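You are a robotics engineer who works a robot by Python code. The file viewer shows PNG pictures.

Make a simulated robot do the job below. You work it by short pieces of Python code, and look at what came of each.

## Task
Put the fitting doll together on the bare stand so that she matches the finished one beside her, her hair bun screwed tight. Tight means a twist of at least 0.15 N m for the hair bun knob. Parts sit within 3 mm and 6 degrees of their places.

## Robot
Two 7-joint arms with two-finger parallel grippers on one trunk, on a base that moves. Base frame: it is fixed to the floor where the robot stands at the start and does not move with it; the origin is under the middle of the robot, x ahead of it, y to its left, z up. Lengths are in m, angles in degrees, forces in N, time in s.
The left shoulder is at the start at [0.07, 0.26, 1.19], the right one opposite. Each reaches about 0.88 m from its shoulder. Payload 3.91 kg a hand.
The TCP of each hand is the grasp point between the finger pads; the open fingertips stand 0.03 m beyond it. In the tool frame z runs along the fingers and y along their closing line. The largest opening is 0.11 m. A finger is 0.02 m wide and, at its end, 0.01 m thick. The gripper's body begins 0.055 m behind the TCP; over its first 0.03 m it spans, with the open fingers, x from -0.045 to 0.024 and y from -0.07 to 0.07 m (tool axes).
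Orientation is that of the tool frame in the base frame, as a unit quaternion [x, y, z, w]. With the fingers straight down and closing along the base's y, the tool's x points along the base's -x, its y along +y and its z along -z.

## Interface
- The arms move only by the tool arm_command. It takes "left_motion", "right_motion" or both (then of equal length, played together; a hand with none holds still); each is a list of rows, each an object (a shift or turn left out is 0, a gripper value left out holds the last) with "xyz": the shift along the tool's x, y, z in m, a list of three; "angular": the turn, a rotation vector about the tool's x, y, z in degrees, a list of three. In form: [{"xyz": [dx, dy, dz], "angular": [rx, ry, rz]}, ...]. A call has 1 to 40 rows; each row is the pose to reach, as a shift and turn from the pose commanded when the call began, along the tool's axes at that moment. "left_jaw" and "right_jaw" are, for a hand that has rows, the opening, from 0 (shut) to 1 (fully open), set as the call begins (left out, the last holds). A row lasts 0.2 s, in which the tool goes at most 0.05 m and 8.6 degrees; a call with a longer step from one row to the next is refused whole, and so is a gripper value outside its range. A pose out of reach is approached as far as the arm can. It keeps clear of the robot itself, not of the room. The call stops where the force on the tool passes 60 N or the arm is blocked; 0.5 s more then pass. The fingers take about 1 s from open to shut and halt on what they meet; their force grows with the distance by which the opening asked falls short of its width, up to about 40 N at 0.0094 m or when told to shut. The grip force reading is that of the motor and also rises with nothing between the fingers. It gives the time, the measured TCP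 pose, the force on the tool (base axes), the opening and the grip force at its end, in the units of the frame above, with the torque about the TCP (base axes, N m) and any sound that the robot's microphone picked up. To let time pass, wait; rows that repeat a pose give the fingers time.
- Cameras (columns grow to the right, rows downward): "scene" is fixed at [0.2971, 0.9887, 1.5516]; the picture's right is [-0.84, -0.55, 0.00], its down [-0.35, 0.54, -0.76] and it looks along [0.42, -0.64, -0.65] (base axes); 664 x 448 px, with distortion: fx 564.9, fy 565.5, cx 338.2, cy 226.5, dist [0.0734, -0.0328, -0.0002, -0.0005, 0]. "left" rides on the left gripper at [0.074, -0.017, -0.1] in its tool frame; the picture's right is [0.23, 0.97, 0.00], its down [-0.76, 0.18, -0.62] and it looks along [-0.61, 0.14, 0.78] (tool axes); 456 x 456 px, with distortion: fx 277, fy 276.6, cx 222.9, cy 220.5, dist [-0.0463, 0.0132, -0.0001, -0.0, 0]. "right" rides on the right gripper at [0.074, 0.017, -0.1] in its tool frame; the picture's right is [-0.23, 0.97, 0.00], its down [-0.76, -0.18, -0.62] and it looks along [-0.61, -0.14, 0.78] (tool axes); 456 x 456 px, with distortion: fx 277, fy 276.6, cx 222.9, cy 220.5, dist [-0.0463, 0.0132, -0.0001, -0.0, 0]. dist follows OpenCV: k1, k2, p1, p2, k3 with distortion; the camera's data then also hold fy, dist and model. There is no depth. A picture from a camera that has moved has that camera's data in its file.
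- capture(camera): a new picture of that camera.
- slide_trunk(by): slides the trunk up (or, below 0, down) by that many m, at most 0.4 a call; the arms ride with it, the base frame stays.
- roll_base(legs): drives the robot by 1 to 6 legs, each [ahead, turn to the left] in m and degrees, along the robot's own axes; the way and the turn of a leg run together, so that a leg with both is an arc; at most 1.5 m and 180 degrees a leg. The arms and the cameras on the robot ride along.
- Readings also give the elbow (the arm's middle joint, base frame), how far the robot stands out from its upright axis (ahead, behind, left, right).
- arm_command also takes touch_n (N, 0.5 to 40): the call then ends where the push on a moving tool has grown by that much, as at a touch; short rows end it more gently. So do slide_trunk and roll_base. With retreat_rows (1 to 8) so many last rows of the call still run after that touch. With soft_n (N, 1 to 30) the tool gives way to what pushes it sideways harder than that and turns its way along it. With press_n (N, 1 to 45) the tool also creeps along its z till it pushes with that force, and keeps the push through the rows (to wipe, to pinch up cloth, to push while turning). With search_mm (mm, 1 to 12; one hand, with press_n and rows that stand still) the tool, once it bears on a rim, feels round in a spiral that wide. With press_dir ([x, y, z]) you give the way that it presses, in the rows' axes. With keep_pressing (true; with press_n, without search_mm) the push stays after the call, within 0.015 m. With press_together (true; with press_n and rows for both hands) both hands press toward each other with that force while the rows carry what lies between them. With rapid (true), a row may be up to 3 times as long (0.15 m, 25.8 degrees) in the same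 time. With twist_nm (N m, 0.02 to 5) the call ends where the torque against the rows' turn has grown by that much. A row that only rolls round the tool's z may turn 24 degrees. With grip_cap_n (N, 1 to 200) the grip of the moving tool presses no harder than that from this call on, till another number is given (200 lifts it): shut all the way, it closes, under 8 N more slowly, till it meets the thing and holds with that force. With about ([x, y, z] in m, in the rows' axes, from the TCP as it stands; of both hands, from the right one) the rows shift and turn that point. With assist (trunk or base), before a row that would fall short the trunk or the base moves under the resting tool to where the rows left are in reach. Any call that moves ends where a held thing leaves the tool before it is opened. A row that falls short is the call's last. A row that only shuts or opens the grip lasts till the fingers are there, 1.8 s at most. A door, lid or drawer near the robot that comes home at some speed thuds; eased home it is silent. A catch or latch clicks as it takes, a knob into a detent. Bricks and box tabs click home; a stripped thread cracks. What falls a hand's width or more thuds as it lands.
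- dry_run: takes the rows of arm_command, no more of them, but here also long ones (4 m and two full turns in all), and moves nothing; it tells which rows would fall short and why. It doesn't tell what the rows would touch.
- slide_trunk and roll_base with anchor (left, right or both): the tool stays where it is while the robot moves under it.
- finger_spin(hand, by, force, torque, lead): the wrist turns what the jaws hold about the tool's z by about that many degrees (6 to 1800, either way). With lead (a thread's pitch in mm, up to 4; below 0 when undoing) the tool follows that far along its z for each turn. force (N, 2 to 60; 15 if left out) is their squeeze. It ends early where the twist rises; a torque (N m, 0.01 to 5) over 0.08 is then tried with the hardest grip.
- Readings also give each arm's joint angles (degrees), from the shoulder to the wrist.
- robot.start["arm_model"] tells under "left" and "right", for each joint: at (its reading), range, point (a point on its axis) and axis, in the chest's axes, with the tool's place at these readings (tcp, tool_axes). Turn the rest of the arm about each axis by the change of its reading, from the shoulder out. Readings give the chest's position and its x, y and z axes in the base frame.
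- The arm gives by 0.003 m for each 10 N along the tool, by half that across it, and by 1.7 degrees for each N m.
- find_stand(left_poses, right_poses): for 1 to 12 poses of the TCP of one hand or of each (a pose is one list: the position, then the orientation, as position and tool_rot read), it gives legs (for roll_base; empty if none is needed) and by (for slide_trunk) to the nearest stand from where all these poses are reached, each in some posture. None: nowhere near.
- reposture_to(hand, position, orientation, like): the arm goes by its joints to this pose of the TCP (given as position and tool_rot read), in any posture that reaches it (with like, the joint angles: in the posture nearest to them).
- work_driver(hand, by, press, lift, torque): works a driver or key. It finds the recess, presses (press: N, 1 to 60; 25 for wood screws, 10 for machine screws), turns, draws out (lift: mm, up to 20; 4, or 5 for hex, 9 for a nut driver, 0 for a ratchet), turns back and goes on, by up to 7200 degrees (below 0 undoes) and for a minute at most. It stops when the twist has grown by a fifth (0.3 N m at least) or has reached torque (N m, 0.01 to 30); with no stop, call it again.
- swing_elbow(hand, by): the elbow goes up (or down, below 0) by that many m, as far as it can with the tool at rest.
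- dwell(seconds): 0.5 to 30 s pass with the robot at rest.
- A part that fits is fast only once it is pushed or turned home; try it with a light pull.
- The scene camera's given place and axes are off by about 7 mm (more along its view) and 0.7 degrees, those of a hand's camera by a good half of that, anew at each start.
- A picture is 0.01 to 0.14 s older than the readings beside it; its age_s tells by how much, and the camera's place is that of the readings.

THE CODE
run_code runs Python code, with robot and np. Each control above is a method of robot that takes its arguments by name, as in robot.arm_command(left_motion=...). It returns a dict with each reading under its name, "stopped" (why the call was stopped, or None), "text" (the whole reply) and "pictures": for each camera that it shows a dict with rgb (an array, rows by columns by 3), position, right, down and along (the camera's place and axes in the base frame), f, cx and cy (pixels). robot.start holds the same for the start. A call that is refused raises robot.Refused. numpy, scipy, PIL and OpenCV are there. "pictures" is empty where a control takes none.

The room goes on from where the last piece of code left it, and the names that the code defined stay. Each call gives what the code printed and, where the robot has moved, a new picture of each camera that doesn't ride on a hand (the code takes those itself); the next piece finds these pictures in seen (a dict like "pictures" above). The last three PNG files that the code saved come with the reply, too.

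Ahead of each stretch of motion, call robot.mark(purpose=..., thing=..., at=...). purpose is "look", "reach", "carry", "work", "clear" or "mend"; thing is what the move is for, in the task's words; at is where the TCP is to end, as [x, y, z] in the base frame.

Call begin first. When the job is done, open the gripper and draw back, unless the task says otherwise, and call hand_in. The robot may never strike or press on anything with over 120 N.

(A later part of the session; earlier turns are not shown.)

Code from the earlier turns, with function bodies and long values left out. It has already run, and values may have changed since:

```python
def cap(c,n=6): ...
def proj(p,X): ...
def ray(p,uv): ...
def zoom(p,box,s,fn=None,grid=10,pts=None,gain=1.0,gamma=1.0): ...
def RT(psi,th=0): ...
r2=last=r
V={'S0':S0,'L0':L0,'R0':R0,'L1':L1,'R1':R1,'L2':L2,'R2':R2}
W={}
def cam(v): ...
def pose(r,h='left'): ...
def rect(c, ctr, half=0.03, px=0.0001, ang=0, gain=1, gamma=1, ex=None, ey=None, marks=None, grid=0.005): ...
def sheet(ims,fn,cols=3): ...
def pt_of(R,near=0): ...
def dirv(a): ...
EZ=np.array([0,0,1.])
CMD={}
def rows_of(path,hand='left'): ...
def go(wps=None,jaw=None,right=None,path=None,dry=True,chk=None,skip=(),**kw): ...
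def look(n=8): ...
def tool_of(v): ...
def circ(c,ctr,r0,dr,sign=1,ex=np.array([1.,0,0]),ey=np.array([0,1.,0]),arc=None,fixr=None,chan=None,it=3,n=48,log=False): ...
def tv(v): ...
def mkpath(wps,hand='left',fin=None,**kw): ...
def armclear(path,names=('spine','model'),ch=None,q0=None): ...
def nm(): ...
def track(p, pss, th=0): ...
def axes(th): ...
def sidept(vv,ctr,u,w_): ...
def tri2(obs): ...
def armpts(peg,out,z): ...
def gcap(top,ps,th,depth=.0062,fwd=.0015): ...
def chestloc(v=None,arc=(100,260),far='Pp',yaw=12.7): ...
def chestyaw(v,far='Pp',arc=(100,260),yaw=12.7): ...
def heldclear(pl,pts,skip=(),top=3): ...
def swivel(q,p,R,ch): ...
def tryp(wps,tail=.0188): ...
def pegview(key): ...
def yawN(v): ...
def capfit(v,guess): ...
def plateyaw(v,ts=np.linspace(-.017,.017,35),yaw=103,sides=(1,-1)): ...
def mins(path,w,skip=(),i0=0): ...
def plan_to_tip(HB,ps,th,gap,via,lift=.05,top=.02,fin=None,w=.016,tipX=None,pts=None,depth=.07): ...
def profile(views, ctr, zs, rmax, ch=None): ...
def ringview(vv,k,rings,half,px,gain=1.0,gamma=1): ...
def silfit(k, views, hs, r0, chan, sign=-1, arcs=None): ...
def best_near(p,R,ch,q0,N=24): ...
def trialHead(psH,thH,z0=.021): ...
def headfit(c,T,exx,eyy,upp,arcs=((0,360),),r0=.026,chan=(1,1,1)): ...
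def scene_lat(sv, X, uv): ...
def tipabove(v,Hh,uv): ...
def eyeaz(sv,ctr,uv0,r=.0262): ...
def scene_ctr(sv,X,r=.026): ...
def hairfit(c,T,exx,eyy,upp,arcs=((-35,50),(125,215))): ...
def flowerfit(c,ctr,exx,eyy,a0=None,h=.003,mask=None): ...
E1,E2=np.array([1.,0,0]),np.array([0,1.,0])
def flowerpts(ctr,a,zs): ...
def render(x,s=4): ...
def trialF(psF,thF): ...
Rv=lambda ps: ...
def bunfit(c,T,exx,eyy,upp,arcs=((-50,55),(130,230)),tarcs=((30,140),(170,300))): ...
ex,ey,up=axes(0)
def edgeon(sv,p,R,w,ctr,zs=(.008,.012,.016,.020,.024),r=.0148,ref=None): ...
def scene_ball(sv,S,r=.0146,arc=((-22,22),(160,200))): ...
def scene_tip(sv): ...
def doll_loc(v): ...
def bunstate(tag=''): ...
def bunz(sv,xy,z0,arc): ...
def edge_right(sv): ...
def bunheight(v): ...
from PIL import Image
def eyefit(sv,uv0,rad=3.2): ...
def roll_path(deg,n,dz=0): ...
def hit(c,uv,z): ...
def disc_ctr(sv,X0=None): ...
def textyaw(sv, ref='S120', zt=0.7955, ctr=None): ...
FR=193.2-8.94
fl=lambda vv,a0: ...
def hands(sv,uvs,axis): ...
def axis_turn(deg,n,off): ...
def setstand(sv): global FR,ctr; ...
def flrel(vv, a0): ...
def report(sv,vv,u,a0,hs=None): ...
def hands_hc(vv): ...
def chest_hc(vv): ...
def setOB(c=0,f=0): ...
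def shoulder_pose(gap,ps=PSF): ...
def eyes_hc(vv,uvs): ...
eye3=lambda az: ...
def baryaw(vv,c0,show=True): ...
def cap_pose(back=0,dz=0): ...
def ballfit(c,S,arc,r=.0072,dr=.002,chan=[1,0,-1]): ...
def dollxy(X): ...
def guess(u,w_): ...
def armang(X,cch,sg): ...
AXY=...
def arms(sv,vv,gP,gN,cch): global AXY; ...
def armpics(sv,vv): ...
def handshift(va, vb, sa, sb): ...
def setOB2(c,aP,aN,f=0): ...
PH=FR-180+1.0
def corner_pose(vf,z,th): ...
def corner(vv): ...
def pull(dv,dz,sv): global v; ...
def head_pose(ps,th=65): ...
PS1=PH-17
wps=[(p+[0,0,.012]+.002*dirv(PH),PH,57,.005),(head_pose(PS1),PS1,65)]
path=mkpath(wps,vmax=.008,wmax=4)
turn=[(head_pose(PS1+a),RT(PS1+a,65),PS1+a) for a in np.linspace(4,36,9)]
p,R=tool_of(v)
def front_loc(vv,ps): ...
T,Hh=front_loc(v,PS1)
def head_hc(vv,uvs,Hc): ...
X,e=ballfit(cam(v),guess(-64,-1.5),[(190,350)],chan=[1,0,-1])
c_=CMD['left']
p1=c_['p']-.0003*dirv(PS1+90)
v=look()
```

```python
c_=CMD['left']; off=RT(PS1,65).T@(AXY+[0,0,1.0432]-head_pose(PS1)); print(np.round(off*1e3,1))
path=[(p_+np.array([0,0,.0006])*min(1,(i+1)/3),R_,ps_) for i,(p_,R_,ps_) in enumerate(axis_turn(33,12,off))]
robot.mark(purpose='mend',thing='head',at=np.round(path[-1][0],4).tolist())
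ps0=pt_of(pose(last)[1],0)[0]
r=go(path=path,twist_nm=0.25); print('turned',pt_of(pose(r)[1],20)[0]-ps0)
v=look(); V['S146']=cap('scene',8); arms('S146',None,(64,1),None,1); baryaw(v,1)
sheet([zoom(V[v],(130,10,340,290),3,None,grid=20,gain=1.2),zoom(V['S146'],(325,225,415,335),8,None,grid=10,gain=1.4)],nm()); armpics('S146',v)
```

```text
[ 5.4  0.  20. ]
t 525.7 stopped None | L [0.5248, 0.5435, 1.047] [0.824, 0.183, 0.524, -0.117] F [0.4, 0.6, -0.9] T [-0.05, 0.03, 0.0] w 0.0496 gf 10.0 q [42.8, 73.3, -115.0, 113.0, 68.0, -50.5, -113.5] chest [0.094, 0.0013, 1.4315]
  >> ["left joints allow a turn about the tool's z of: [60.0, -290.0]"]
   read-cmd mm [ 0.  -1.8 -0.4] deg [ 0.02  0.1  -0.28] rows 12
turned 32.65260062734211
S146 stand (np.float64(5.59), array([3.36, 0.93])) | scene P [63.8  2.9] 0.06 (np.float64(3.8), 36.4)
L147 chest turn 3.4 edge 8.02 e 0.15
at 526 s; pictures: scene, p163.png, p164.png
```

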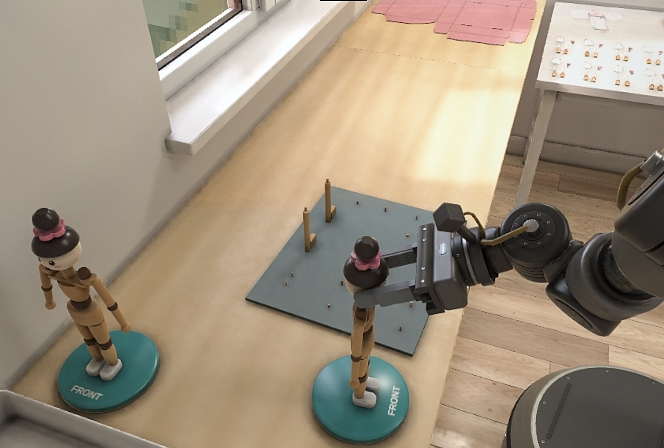

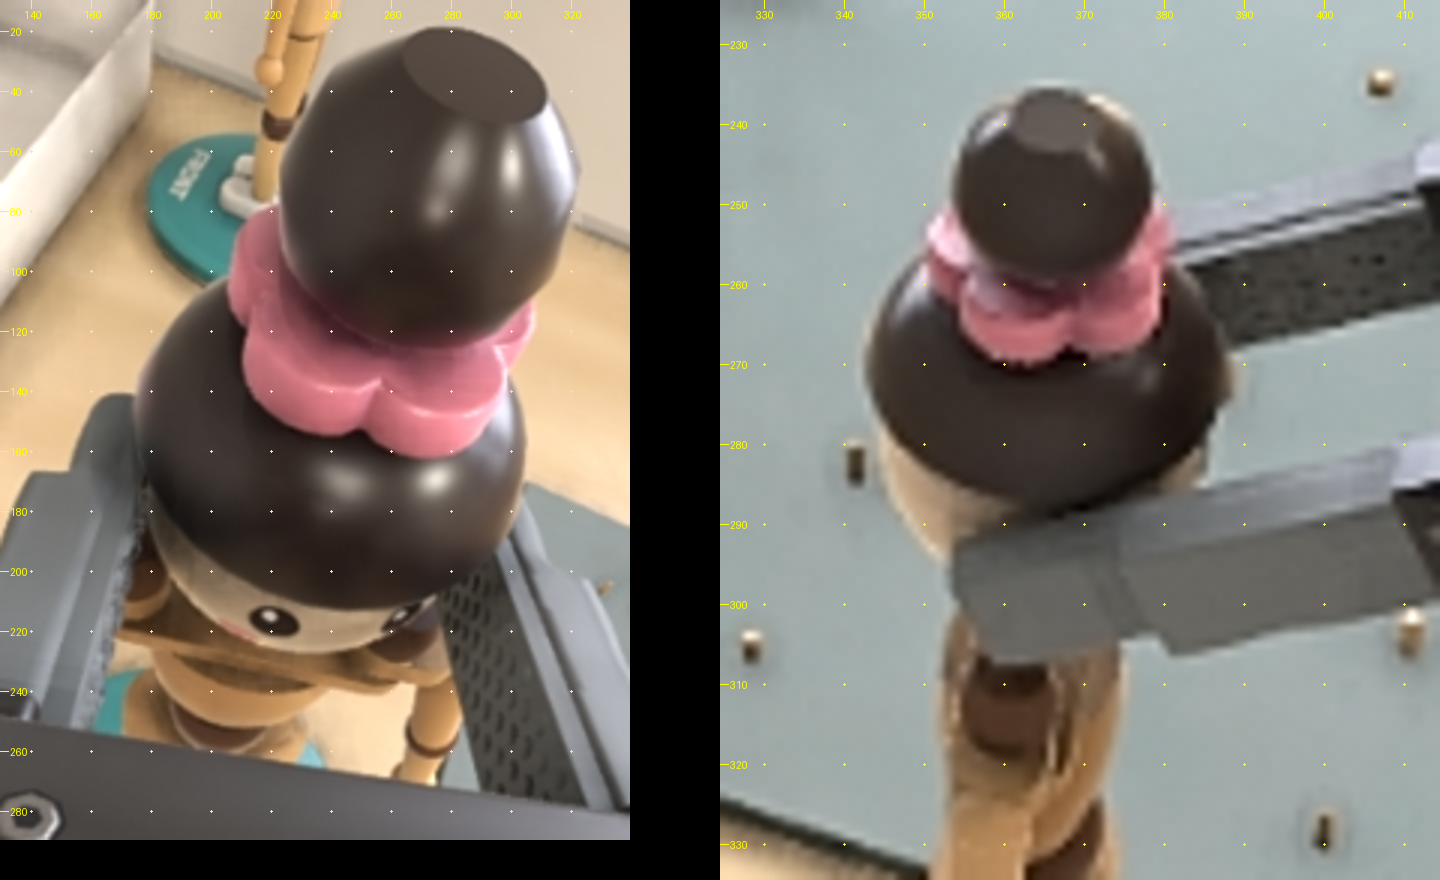

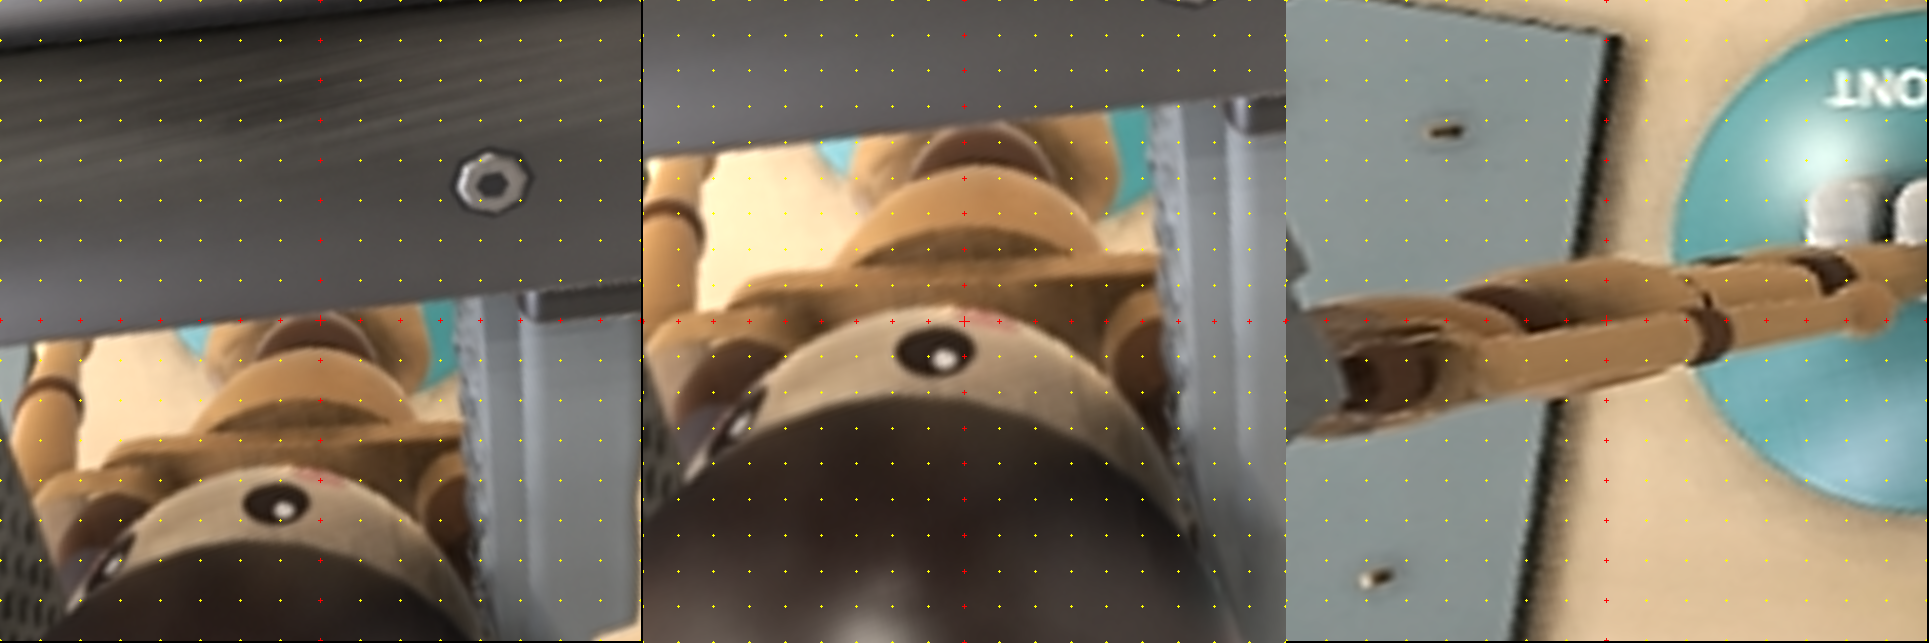

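```python
def eye_rel(vv,uv):
    E=eyes_hc(vv,[uv]); c=cam(vv); T=AXY+[0,0,1.1095]
    d=ray(c,E[0,:2]); d/=np.linalg.norm(d); p,R=tool_of(vv); Hc=p+R@off; Hc[2]=1.045
    X=hit(c,E[0,:2],1.0459); a=np.degrees(np.arctan2(X[1]-Hc[1],X[0]-Hc[0])); return np.round(E[0,:2],1),round((a-pt_of(R,10)[0])%360,1)
print('eye in the hand: L146',eye_rel('L146',(221,217)),'now',eye_rel(v,(221,217)))
path=axis_turn(13,8,off)
robot.mark(purpose='mend',thing='head',at=np.round(path[-1][0],4).tolist())
print(mins([(CMD['left']['p'],CMD['left']['R'],0)]+path,.05,skip=('headD',)))
ps0=pt_of(pose(last)[1],20)[0]
r=go(path=path,twist_nm=0.25); print('turned',pt_of(pose(r)[1],20)[0]-ps0,pt_of(pose(r)[1],20))
v=look(); V['S147']=cap('scene',8); arms('S147',None,(64,3),None,3); baryaw(v,3); print(eye_rel(v,(221,217)))
sheet([zoom(V[v],(130,10,340,290),3,None,grid=20,gain=1.2),zoom(V['S147'],(325,225,415,335),8,None,grid=10,gain=1.4)],nm())
```

```text
eye in the hand: L146 (array([220.7, 216. ]), np.float64(171.4)) now (array([221. , 216.7]), np.float64(172.0))
{'hairD': (0.7, 1), 'capP': (9.7, 4), 'capN': (10.0, 1), 'chestD': (12.9, 1), 'neckD': (17.8, 3), 'armP': (20.3, 3)}
t 528.0 stopped None | L [0.5287, 0.5396, 1.0459] [0.798, 0.275, 0.506, -0.176] F [-0.1, 0.6, -2.6] T [-0.05, 0.03, 0.0] w 0.0496 gf 9.8 q [25.9, 65.4, -90.2, 112.9, 83.0, -62.6, -133.5] chest [0.0943, 0.0006, 1.4285]
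  >> ["left joints allow a turn about the tool's z of: [40.0, -310.0]"]
   read-cmd mm [ 1.5 -1.8 -1.5] deg [-0.    0.24 -0.24] rows 8
turned 13.043069689642756 (np.float64(38.12354360546656), np.float64(64.80785743600268))
S147 stand (np.float64(6.87), array([4.25, 1.89])) | scene P [63.9  4.3] 0.18 (np.float64(4.5), 36.5)
L148 chest turn 4.3 edge 8.94 e 0.15
(array([221. , 216.9]), np.float64(172.0))
at 528 s; pictures: scene, p165.png
```

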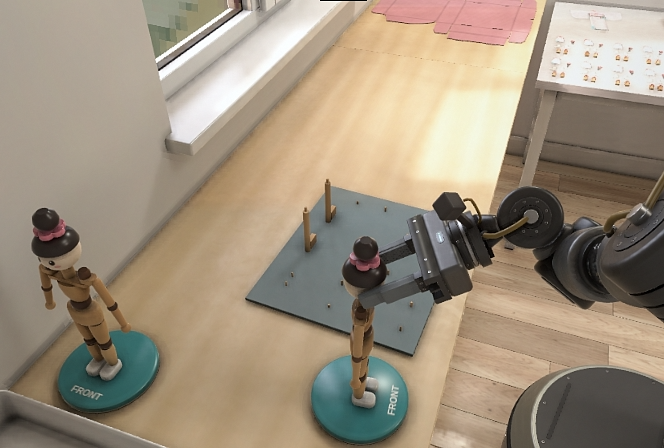

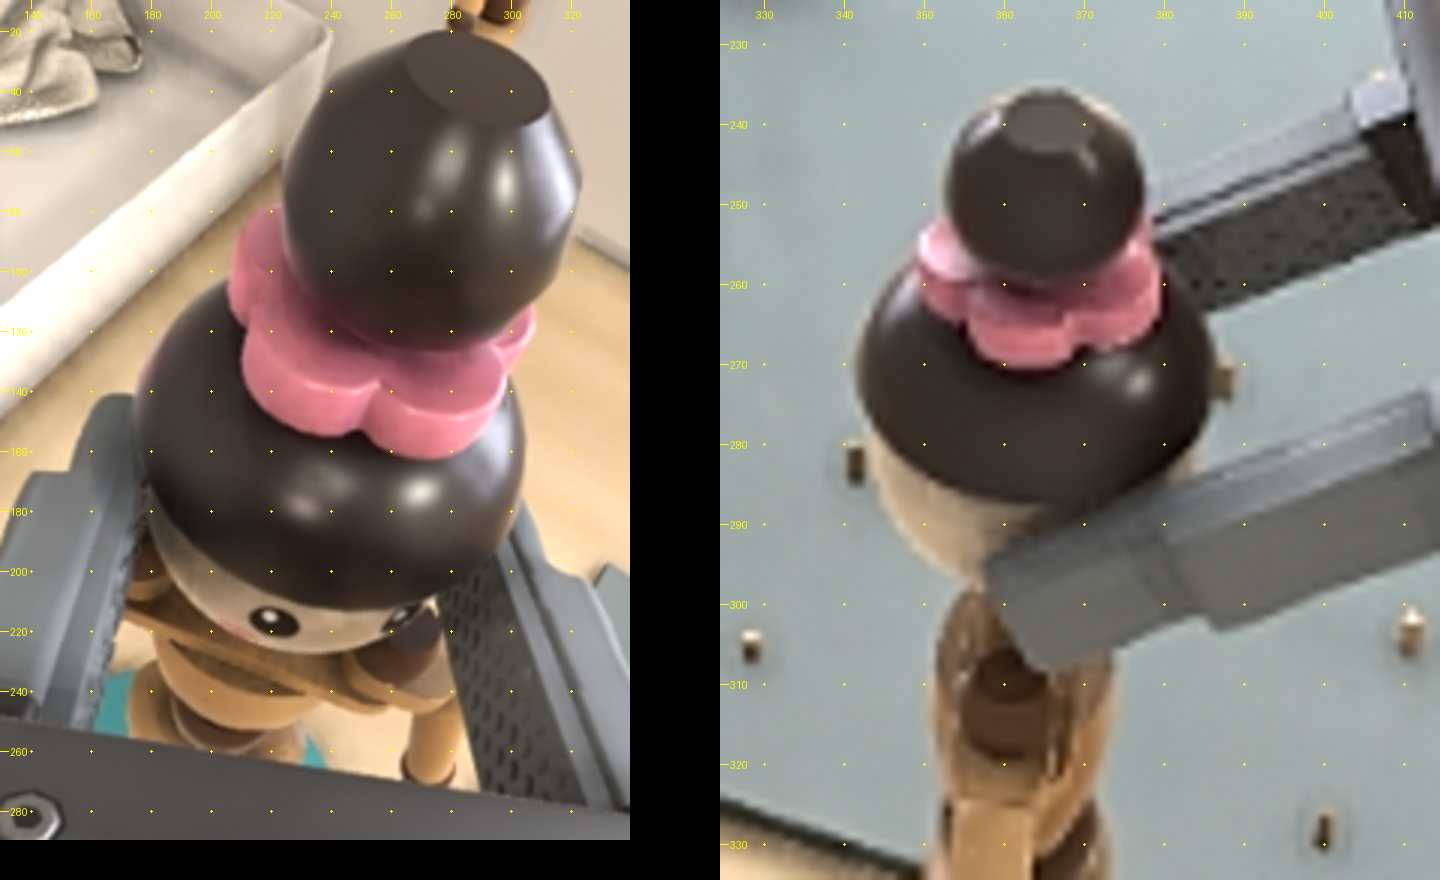

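```python
setOB2(4.3,3.8,5.8,33)
p,R=tool_of(v); print(np.round((AXY-p)@np.c_[dirv(38.1),dirv(128.1)]*1e3,1),np.round(p[2],4),'plan',np.round((AXY-head_pose(38.1))@np.c_[dirv(38.1),dirv(128.1)]*1e3,1),round(head_pose(38.1)[2],4))
front_loc(v,38.1)
PH=FR-180+4.3
c_=CMD['left']; c_['p']=p+[0,0,.0008]
tgt=corner_pose(-.003,1.0092,60)
path=[(c_['p'],c_['R'],c_['psi'])]+mkpath([(tgt,PH,60)],vmax=.008,wmax=4); print(len(path),mins(path,.08,i0=2))
robot.mark(purpose='mend',thing='chest',at=np.round(tgt,4).tolist())
r=go(path=path,jaw=.079)
v=look(); V['S148']=cap('scene',8); arms('S148',v,(64,4),(-64,-6),4.3); baryaw(v,4); corner(v)
p,R=tool_of(v); w=last['left_grip_width']/2; tips=np.array([p+R@np.array([sx*.01,sy*w,.03]) for sy in(1,-1) for sx in(1,-1)])
sheet([zoom(V[v],(110,110,330,260),4,None,grid=20,gain=1.2,pts=proj(cam(v),np.array([AXY+[0,0,1.016]+.0275*dirv(FR-90+4.3)*s for s in(1,-1)]))),zoom(V['S148'],(335,275,415,345),10,None,pts=proj(cam('S148'),tips),grid=10,gain=1.4)],nm())
```

```text
[20.   0.2] 1.0477 plan [20.4  0. ] 1.0468
bun top [ 0.59 -0.4   0.  ] r 6.98 e 0.04
hair rim [-0.48 -0.14  0.  ] e 0.07
9 {'armN': (3.8, 8), 'armP': (3.9, 8), 'capN': (4.6, 8), 'capP': (5.2, 4), 'chestD': (10.0, 6), 'hairD': (13.9, 2)}
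t 530.5 stopped None | L [0.5275, 0.5445, 1.0314] [0.846, 0.182, 0.489, -0.107] F [-0.1, 0.5, 0.1] T [-0.04, -0.02, 0.03] w 0.0788 gf 0.0 q [24.5, 76.2, -87.5, 112.9, 47.9, -49.8, -106.2] chest [0.0924, 0.0004, 1.4287]
  >> ["left joints allow a turn about the tool's z of: [60.0, -280.0]"]
   read-cmd mm [-0.6 -2.  -1.5] deg [ 0.2  -0.01  0.01] rows 9
S148 stand (np.float64(6.92), array([4.25, 1.9 ])) | scene P [63.8  4.2] 0.19 (np.float64(3.4), 36.4)
  hand cam N [-64.8  -6. ] 0.06 (np.float64(6.0), 37.6)
  hand cam P [64.   3.6] 0.08 (np.float64(2.4), 36.6)
L149 chest turn 4.1 edge 8.94 e 0.15
corner: front, left, z [-0.0025 -0.0021  1.0086]
at 531 s; pictures: scene, p166.png
```

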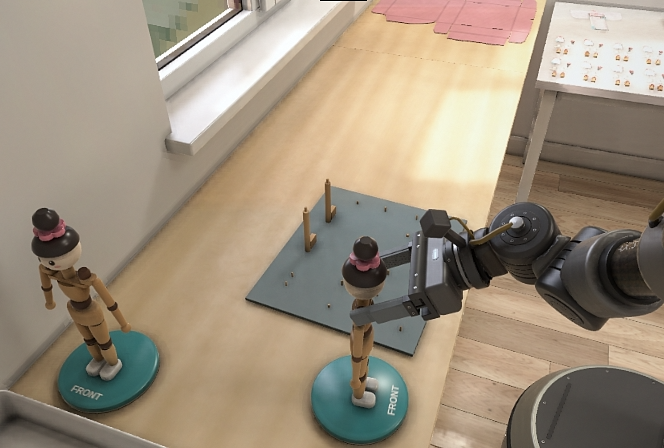

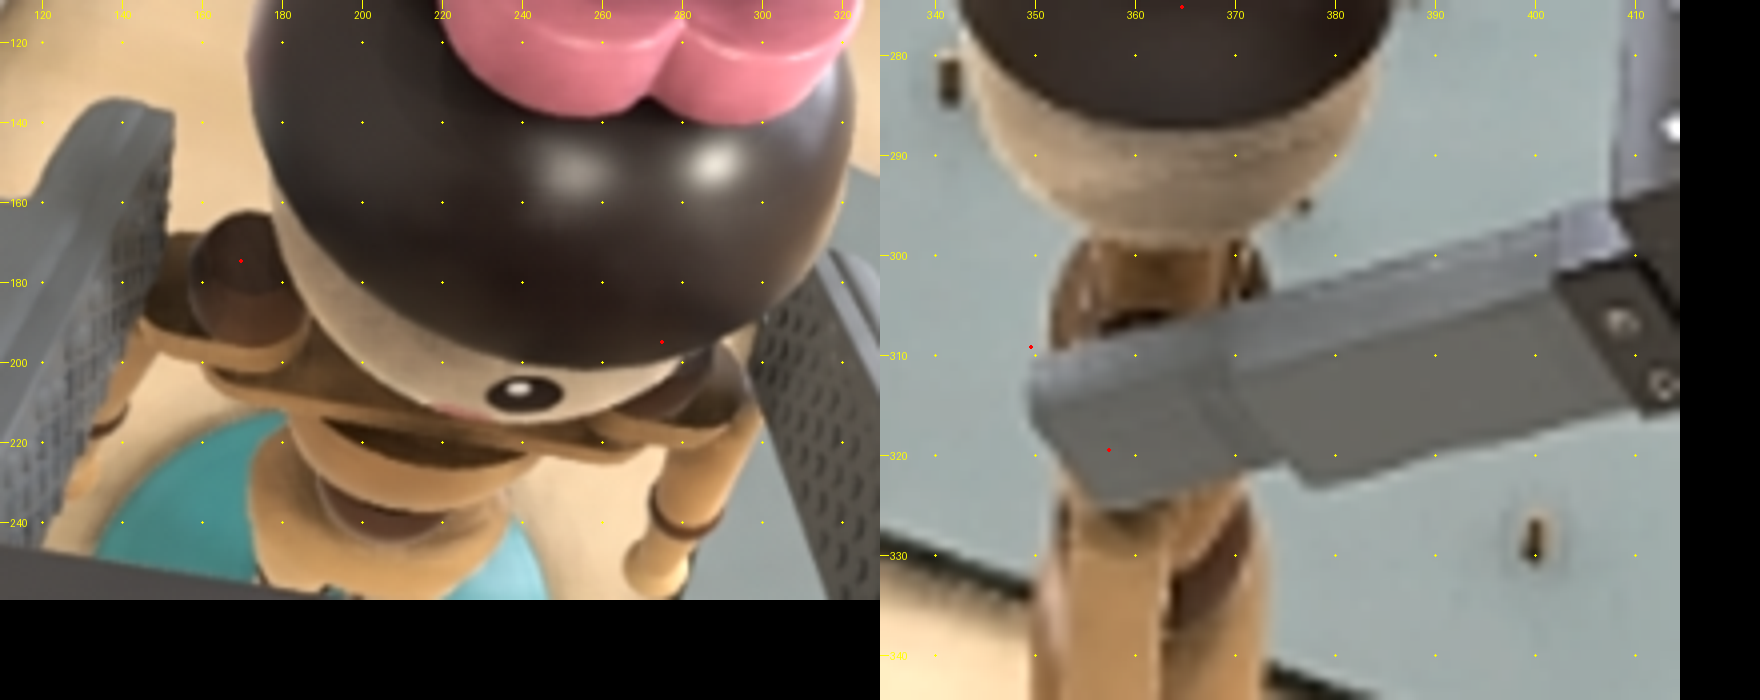

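```python
c_=CMD['left']; p1=c_['p']+.0013*dirv(PH+90)
r=go(path=[(p1,c_['R'],c_['psi'])],jaw=0.0,dry=False,grip_cap_n=8)
F=np.array(r['left_wrist_force'])
if np.linalg.norm(F)<3.5 and .064<r['left_grip_width']<.074:
    ps0=pt_of(pose(r)[1],20)[0]
    r=go(path=axis_turn(-2.8,4,[-.0085,0,.0257]),dry=False); print('turned',pt_of(pose(r)[1],20)[0]-ps0)
v=look(); V['S149']=cap('scene',8)
arms('S149',v,(64,1),(-64,-3),1.5); baryaw(v,2); armpics('S149',v)
```

```text
t 531.5 stopped None | L [0.5269, 0.545, 1.0321] [0.847, 0.182, 0.488, -0.106] F [0.8, -0.8, -1.9] T [-0.04, 0.01, 0.03] w 0.0686 gf 9.1 q [24.5, 76.4, -87.5, 112.7, 47.4, -49.5, -105.7] chest [0.0926, 0.0001, 1.4287]
  >> ["left joints allow a turn about the tool's z of: [70.0, -280.0]"]
   read-cmd mm [-0.6 -2.6 -0.8] deg [ 0.07  0.12 -0.05] rows 1
t 532.8 stopped None | L [0.5273, 0.5466, 1.0326] [0.851, 0.16, 0.491, -0.093] F [0.7, -1.3, -3.1] T [0.05, 0.03, 0.04] w 0.0687 gf 8.8 q [24.3, 77.6, -87.8, 112.4, 45.8, -45.9, -104.9] chest [0.0922, 0.001, 1.4291]
  >> ["left joints allow a turn about the tool's z of: [70.0, -280.0]"]
   read-cmd mm [ 0.1 -1.9 -0.3] deg [ 0.05  0.04 -0.24] rows 4
turned -2.983206220193253
S149 stand (np.float64(6.88), array([4.23, 1.9 ])) | scene P [64.5  1.6] 0.1 (np.float64(1.4), 37.0)
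  hand cam N [-65.4  -2.6] 0.1 (np.float64(2.8), 38.0)
  hand cam P [59.8  3.2] 0.11 (np.float64(4.4), 32.4)
L150 chest turn 1.2 edge 9.18 e 0.07
at 534 s; pictures: scene, p167.png
```

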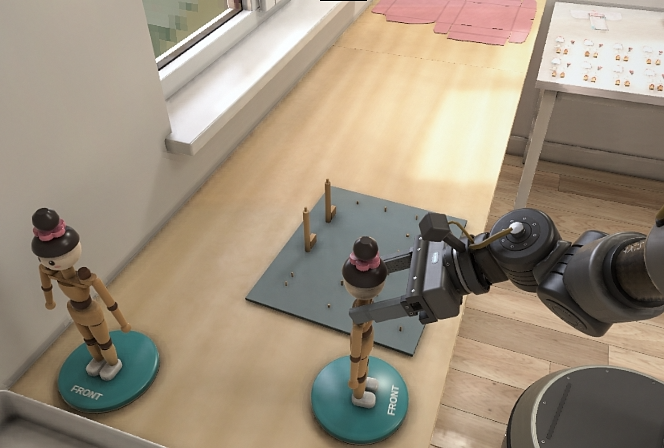

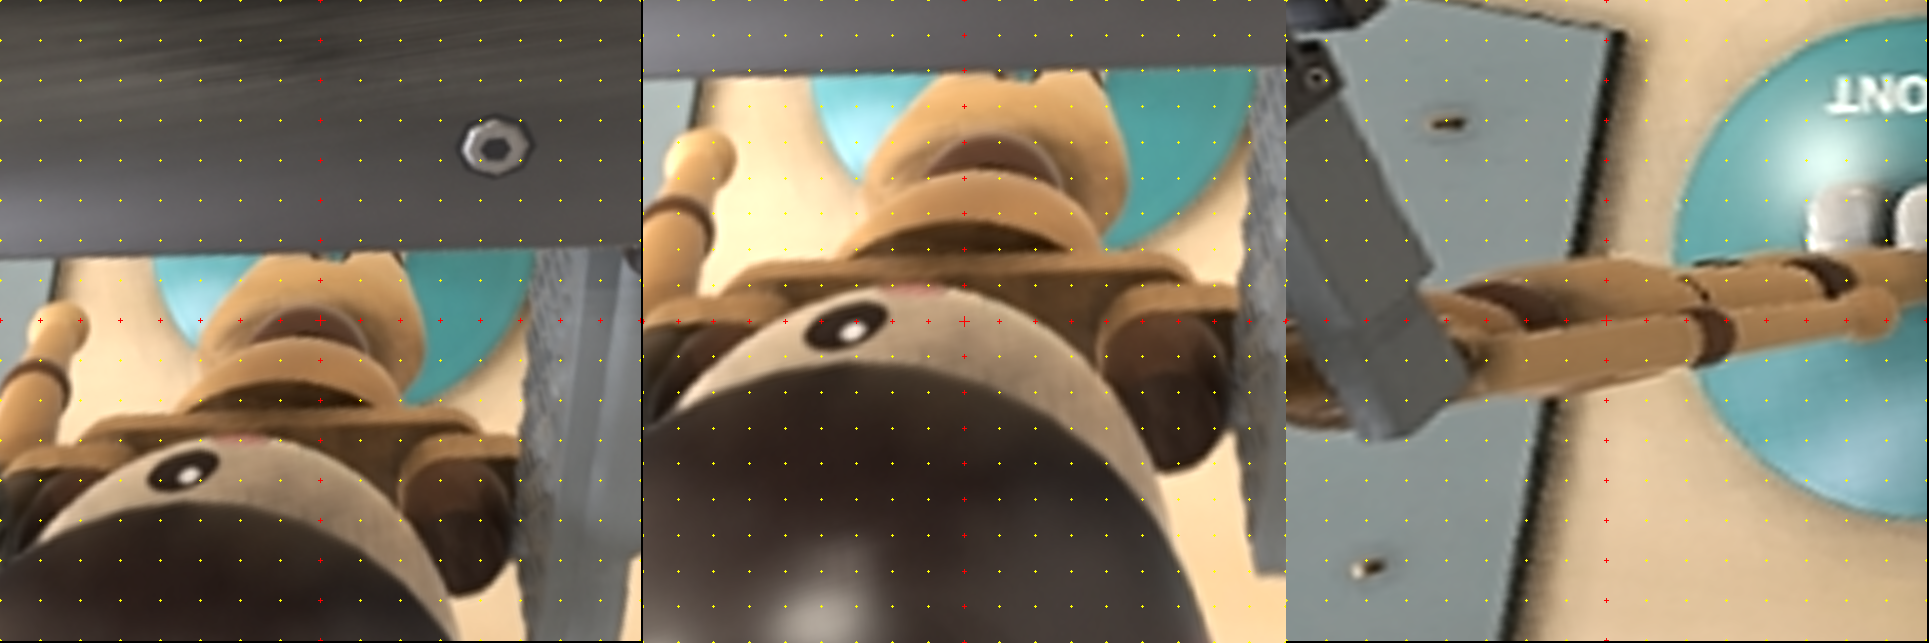

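```python
def head_by_eye(vv,uv,ps):
    c=cam(vv); Hh=AXY+[0,0,1.0585]
    for dr in (.003,.001): Hh,r_,e=circ(c,Hh,.0278,dr,sign=1,arc=[(ps+115,ps+245)],log=True,n=120,fixr=.0278)
    E=eyes_hc(vv,[uv]); X=hit(c,E[0,:2],1.0459); d=X-Hh
    return np.round(E[0,:2],1),'r %.1f'%(np.hypot(*d[:2])*1e3),'h %.1f'%((np.degrees(np.arctan2(d[1],d[0]))+21.6-FR+180)%360-180)
print(head_by_eye(v,(241,207),FR-180))
sv_=(FR,AXY.copy())
for s_,vv,uv in (('S133','L134',(234,101)),('S136','L137',(210,194)),('S144','L145',(221,217))):
    setstand(s_); AXY=np.r_[W['st'][:2],0]; print(vv,head_by_eye(vv,uv,FR-180),'scene says %.1f'%(eyefit(s_,(379.5,289))[1]+21.6-FR))
setstand('S149'); AXY=np.r_[W['st'][:2],0]
def flower_scene(sv,a0):
    c=cam(sv); az=np.degrees(np.arctan2(*(c['position']-AXY)[1::-1]))
    return flowerfit(c,AXY+[0,0,1.0785],E1,E2,a0=a0,mask=lambda a:np.abs((a-az+180)%360-180)<70)
x=flower_scene('S149',100); print('f %.1f'%(x[2]-67.2-(FR-193.2)))
x=flowerfit(cam(v),AXY+[0,0,1.0785],E1,E2,a0=100,mask=lambda a:np.abs((a-FR-10+180)%360-180)<55); print('hand cam f %.1f'%(x[2]-67.2-(FR-193.2)))
setstand('S133'); AXY=np.r_[W['st'][:2],0]; x=flower_scene('S133',65); print('S133 f %.1f (hand cam said 2.4)'%(x[2]-67.2-(FR-193.2)))
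setstand('S149'); AXY=np.r_[W['st'][:2],0]
```

```text
(array([246.2, 208.5]), 'r 25.0', 'h 30.1')
L134 (array([233.4, 100.6]), 'r 23.9', 'h -1.6') scene says 0.1
L137 (array([210.7, 194.4]), 'r 24.8', 'h -1.8') scene says -0.9
L145 (array([221.1, 217. ]), 'r 24.8', 'h -3.5') scene says -2.5
flower [ -1.55   1.5  105.9    9.68   8.92] mod72 33.9 e 0.09 70
f 31.8
flower [ -0.52  -0.56 105.96   9.89   8.89] mod72 34.0 e 0.04 55
hand cam f 31.9
flower [-1.49  1.24 65.09  9.28  9.37] mod72 65.1 e 0.09 70
S133 f 2.0 (hand cam said 2.4)
at 534 s; pictures: none, as the robot has not moved
```

```python
setOB2(1.3,1.4,2.8,32)
p,R=tool_of(v); c_=CMD['left']; c_['p']=p+[0,0,.001]; ps=pt_of(c_['R'],20)[0]; c_['psi']=ps
PF=105.9+20.2-90
tgt=AXY+[0,0,1.1075]
wps=[(p+[0,0,.035]+.004*dirv(ps+180),ps+3,48,.02),(AXY+.010*dirv(ps+190)+[0,0,1.105],PF-3,14,.01),(tgt,PF,0)]
path=[(c_['p'],c_['R'],ps)]+mkpath(wps,vmax=.016,wmax=7.5); print(len(path),mins(path,.079,i0=2)); armclear(path,names=('hairD','bin'))
print(robot.dry_run(left_motion=rows_of(path))['text'])
```

```text
14 {'capN': (4.4, 2), 'capP': (5.1, 2), 'chestD': (10.1, 2), 'hairD': (10.4, 5), 'armP': (10.9, 2), 'armN': (10.9, 2)}
arm clear {'hairD': (65, 'fl', 0), 'bin': (236, 'fl', 0)} end q [ 79.  70. -85.  89. -84.  -4. -35.] min margin 0 err 8.4 elbow [0.32 0.61 1.4 ]
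every row is in reach
at 536 s; pictures: scene
```

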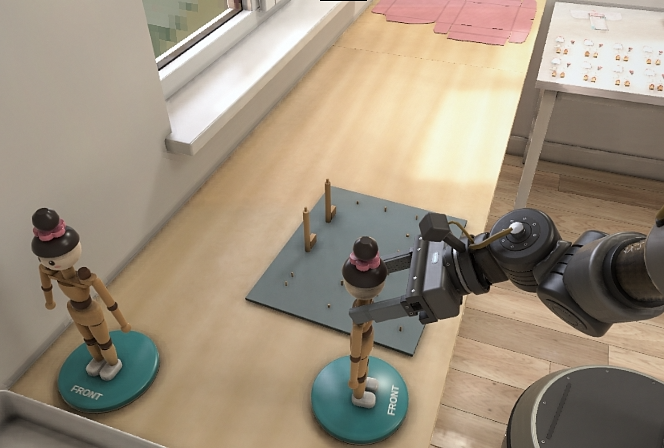

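```python
path=[(c_['p'],c_['R'],ps)]+mkpath(wps,vmax=.016,wmax=6)
robot.mark(purpose='mend',thing='flower',at=np.round(tgt,4).tolist())
r=go(path=path,jaw=.079,grip_cap_n=20)
v=look(); V['S150']=cap('scene',8); arms('S150',None,(64,1.5),None,1.3)
x=flrel(v,105); print('flower',np.round(x,1),'f %.1f'%(x[2]-67.2-(FR-193.2)))
p,R=tool_of(v); print(np.round(p,4),np.round(R[:,2],4),np.round(R.T@(AXY+[0,0,1.081]-p)*1e3,2))
T,o=bunfit(tv(v),np.array([.0,.0,-.002]),ex,ey,up); print('bun top in tool',np.round(T*1e3,2))
sheet([zoom(V[v],(110,10,350,250),4,None,grid=0,gain=1.3),zoom(V['S150'],(320,215,420,335),8,None,grid=10,gain=1.4)],nm())
```

```text
t 539.4 stopped None | L [0.5441, 0.5538, 1.106] [0.951, 0.308, -0.001, -0.001] F [0.2, -0.5, -0.2] T [-0.01, -0.01, -0.02] w 0.0786 gf 0.1 q [79.6, 69.9, -86.8, 89.2, -83.5, -3.5, -35.1] chest [0.092, -0.0005, 1.429]
  >> ["left joints allow a turn about the tool's z of: [140.0, -200.0]"]
   read-cmd mm [-0.3 -0.1 -1.5] deg [ 0.07  0.14 -0.21] rows 15
S150 stand (np.float64(6.93), array([4.2 , 1.95])) | scene P [63.8  1.5] 0.06 (np.float64(1.4), 36.3)
flower [ -0.4  -0.2 105.8   9.8   9.4] f 31.6
[0.5447 0.5546 1.1084] [-0.0016  0.0014 -1.    ] [-0.59  0.38 27.35]
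top r 7.39 e 0.06; ball r 14.46 e 0.06; centre offset ahead -0.01 left 0.29
bun top in tool [-0.75  0.82 -2.  ]
at 539 s; pictures: scene, p168.png
```

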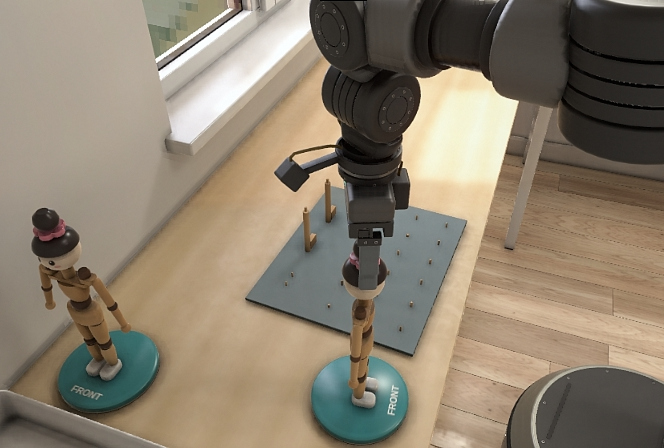

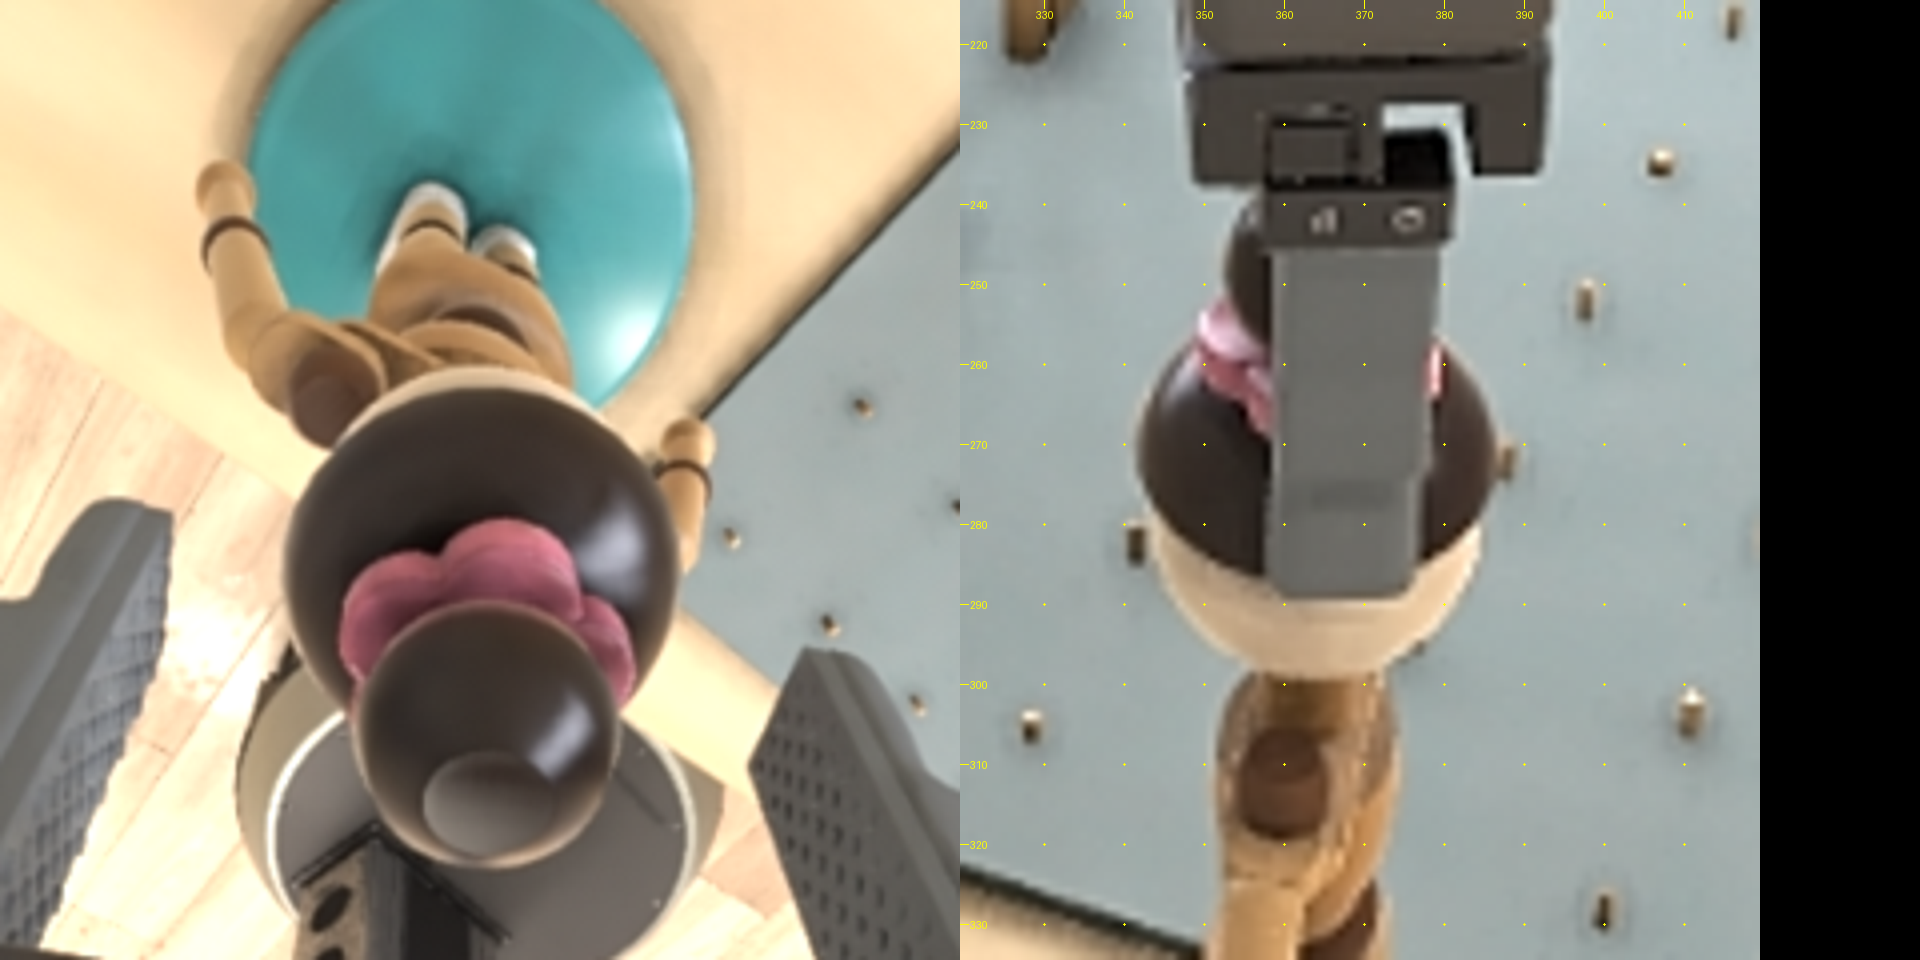

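```python
c_=CMD['left']; c_['p']=p; p1=p+c_['R']@np.array([-.0005,.0004,0])
r=go(path=[(p1,c_['R'],c_['psi'])],jaw=0.0,dry=False,grip_cap_n=8)
F=np.array(r['left_wrist_force'])
if np.linalg.norm(F)<3.5 and .032<r['left_grip_width']<.037:
    ps0=pt_of(pose(r)[1],36)[0]; a0=np.degrees(np.arctan2(pose(r)[1][1,0],pose(r)[1][0,0]))
    r=go(path=axis_turn(8,5,[0,0,0]),twist_nm=.2); print('turned',np.degrees(np.arctan2(pose(r)[1][1,0],pose(r)[1][0,0]))-a0)
v=look(); V['S151']=cap('scene',8); arms('S151',None,(64,1.5),None,1.3)
x=flrel(v,113); print('flower',np.round(x,1),'f %.1f'%(x[2]-67.2-(FR-193.2)))
p,R=tool_of(v); print(np.round(p,4),np.round(R[:,2],4),np.round(R.T@(AXY+[0,0,1.081]-p)*1e3,2))
sheet([zoom(V[v],(110,10,350,250),4,None,grid=0,gain=1.3),zoom(V['S151'],(320,215,420,335),8,None,grid=10,gain=1.4)],nm())
```

```text
t 542.9 stopped None | L [0.5438, 0.5534, 1.1062] [0.952, 0.307, 0.001, -0.002] F [1.5, -0.1, 1.4] T [0.04, 0.0, -0.02] w 0.0339 gf 10.4 q [80.1, 70.1, -88.2, 89.7, -82.4, -3.5, -34.8] chest [0.0927, 0.0006, 1.4326]
  >> ["left joints allow a turn about the tool's z of: [140.0, -200.0]"]
   read-cmd mm [-0.7 -0.5 -2.2] deg [ 0.25 -0.04 -0.35] rows 1
t 544.9 stopped None | L [0.5438, 0.5536, 1.1062] [0.928, 0.373, 0.001, 0.0] F [0.4, 0.4, 0.4] T [0.03, 0.02, -0.1] w 0.0339 gf 11.4 q [87.0, 69.9, -98.3, 90.3, -78.9, -1.3, -25.8] chest [0.092, -0.0, 1.4317]
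  >> ["left joints allow a turn about the tool's z of: [150.0, -200.0]"]
   read-cmd mm [-0.7 -0.3 -2.2] deg [ 0.04 -0.11 -0.31] rows 5
turned 8.047784937404693
S151 stand (np.float64(6.99), array([4.16, 1.98])) | scene P [63.9  2.5] 0.12 (np.float64(2.9), 36.5)
flower [ -0.5  -0.2 113.7   9.9   9.3] f 39.6
[0.544  0.5539 1.1072] [ 0.0018  0.0052 -1.    ] [ 0.15  0.23 26.24]
at 545 s; pictures: scene, p169.png
```

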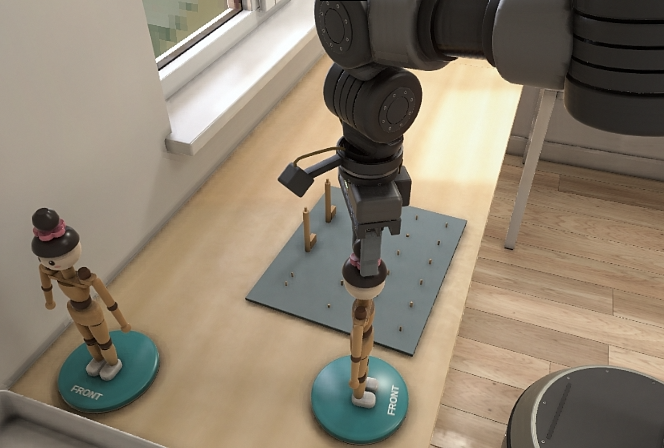

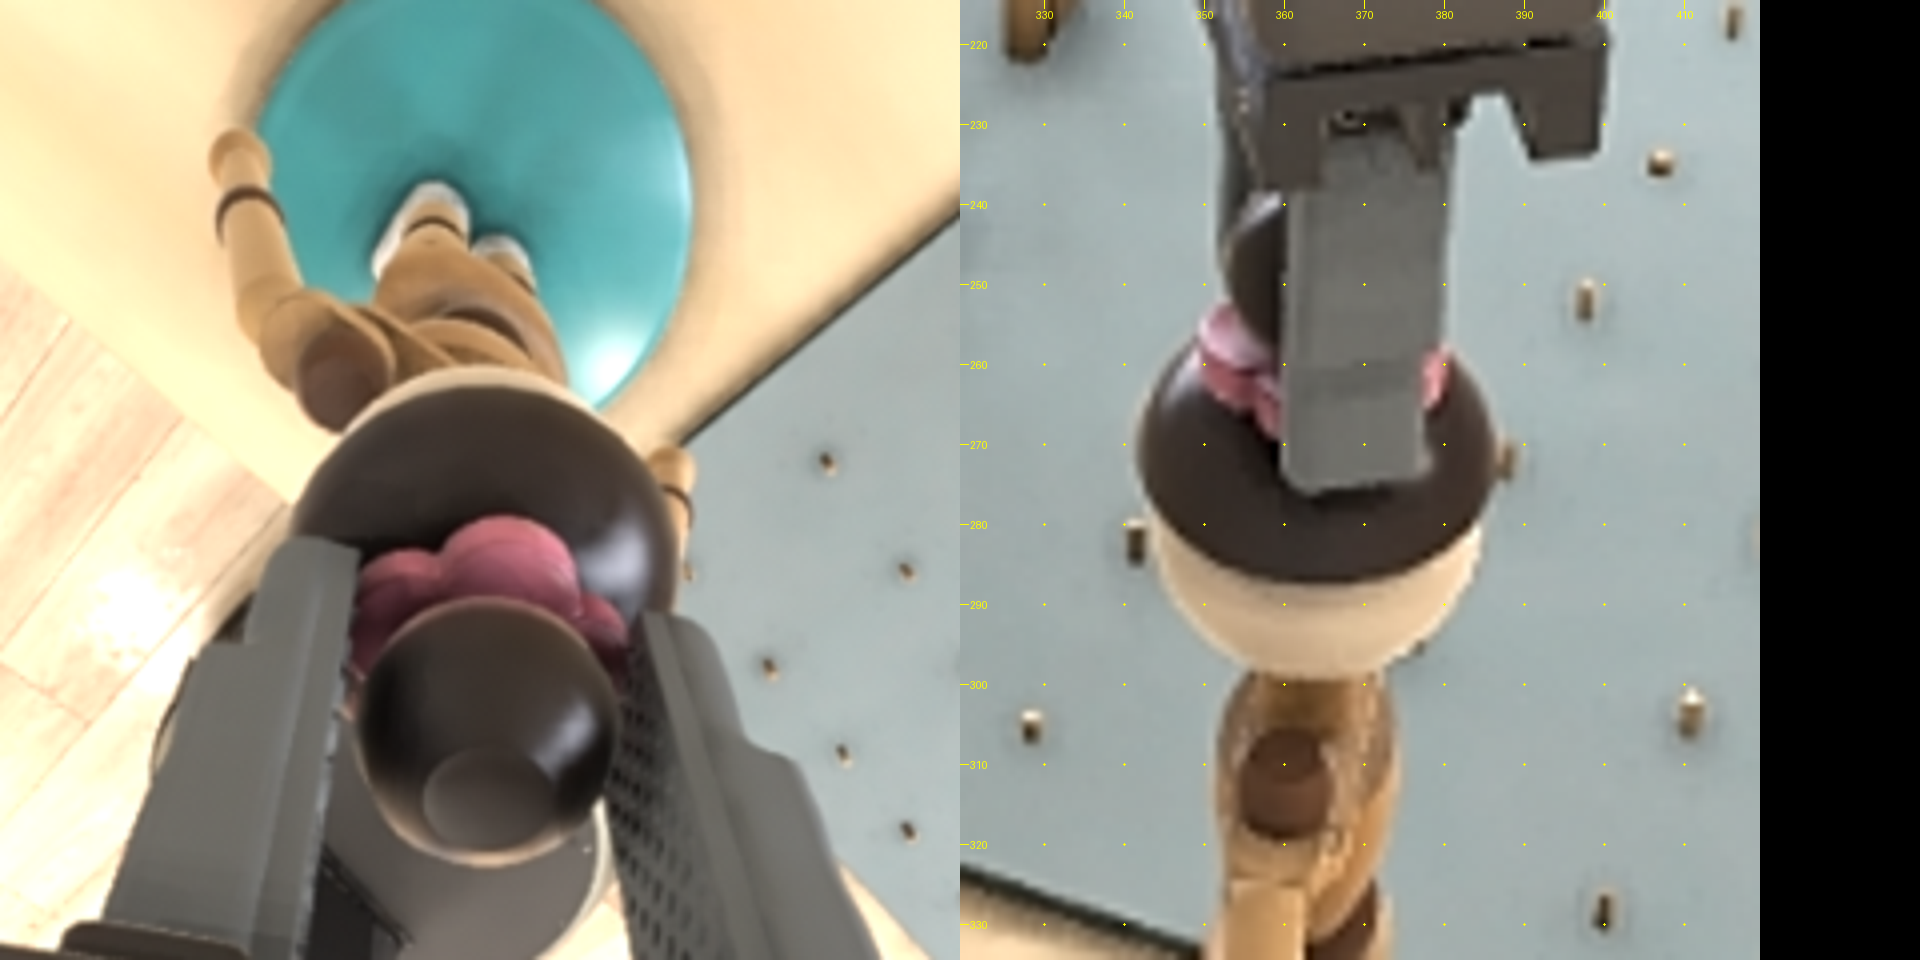

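```python
c_=CMD['left']; c_['p']=p; tgt=p+[0,0,.0105]
robot.mark(purpose='work',thing='hair bun',at=np.round(tgt,4).tolist())
r=go(path=[(p,c_['R'],c_['psi'])]+[(p+(tgt-p)*s,c_['R'],c_['psi']) for s in (.3,.75,1)],jaw=.042,grip_cap_n=38)
v=look(); x=flrel(v,113); print('f %.1f'%(x[2]-67.2-(FR-193.2)))
p,R=tool_of(v); o_=R.T@(AXY+[0,0,1.096]-p); print(np.round(p,4),np.round(R[:,2],4),np.round(o_*1e3,2))
T,o=bunfit(tv(v),np.array([.0,.0,p[2]-1.1095]),ex,ey,up); print('bun top in tool',np.round(T*1e3,2))
zoom(V[v],(110,10,350,250),4,nm(),grid=0,gain=1.3)
```

```text
t 546.3 stopped None | L [0.5436, 0.552, 1.1185] [0.928, 0.373, 0.0, 0.0] F [-0.2, -0.3, -0.9] T [0.01, -0.01, -0.01] w 0.042 gf 0.1 q [94.2, 69.8, -106.0, 91.6, -78.0, 1.0, -24.4] chest [0.092, 0.0002, 1.4315]
  >> ["left joints allow a turn about the tool's z of: [150.0, -190.0]"]
   read-cmd mm [-0.4 -1.9  0.8] deg [ 0.    0.   -0.31] rows 4
f 39.0
[0.5443 0.5533 1.1192] [ 0.0011  0.0021 -1.    ] [ 0.46 -0.47 23.18]
top r 7.25 e 0.05; ball r 14.38 e 0.06; centre offset ahead 0.09 left 0.18
bun top in tool [-0.03 -0.27  9.68]
at 546 s; pictures: scene, p170.png
```

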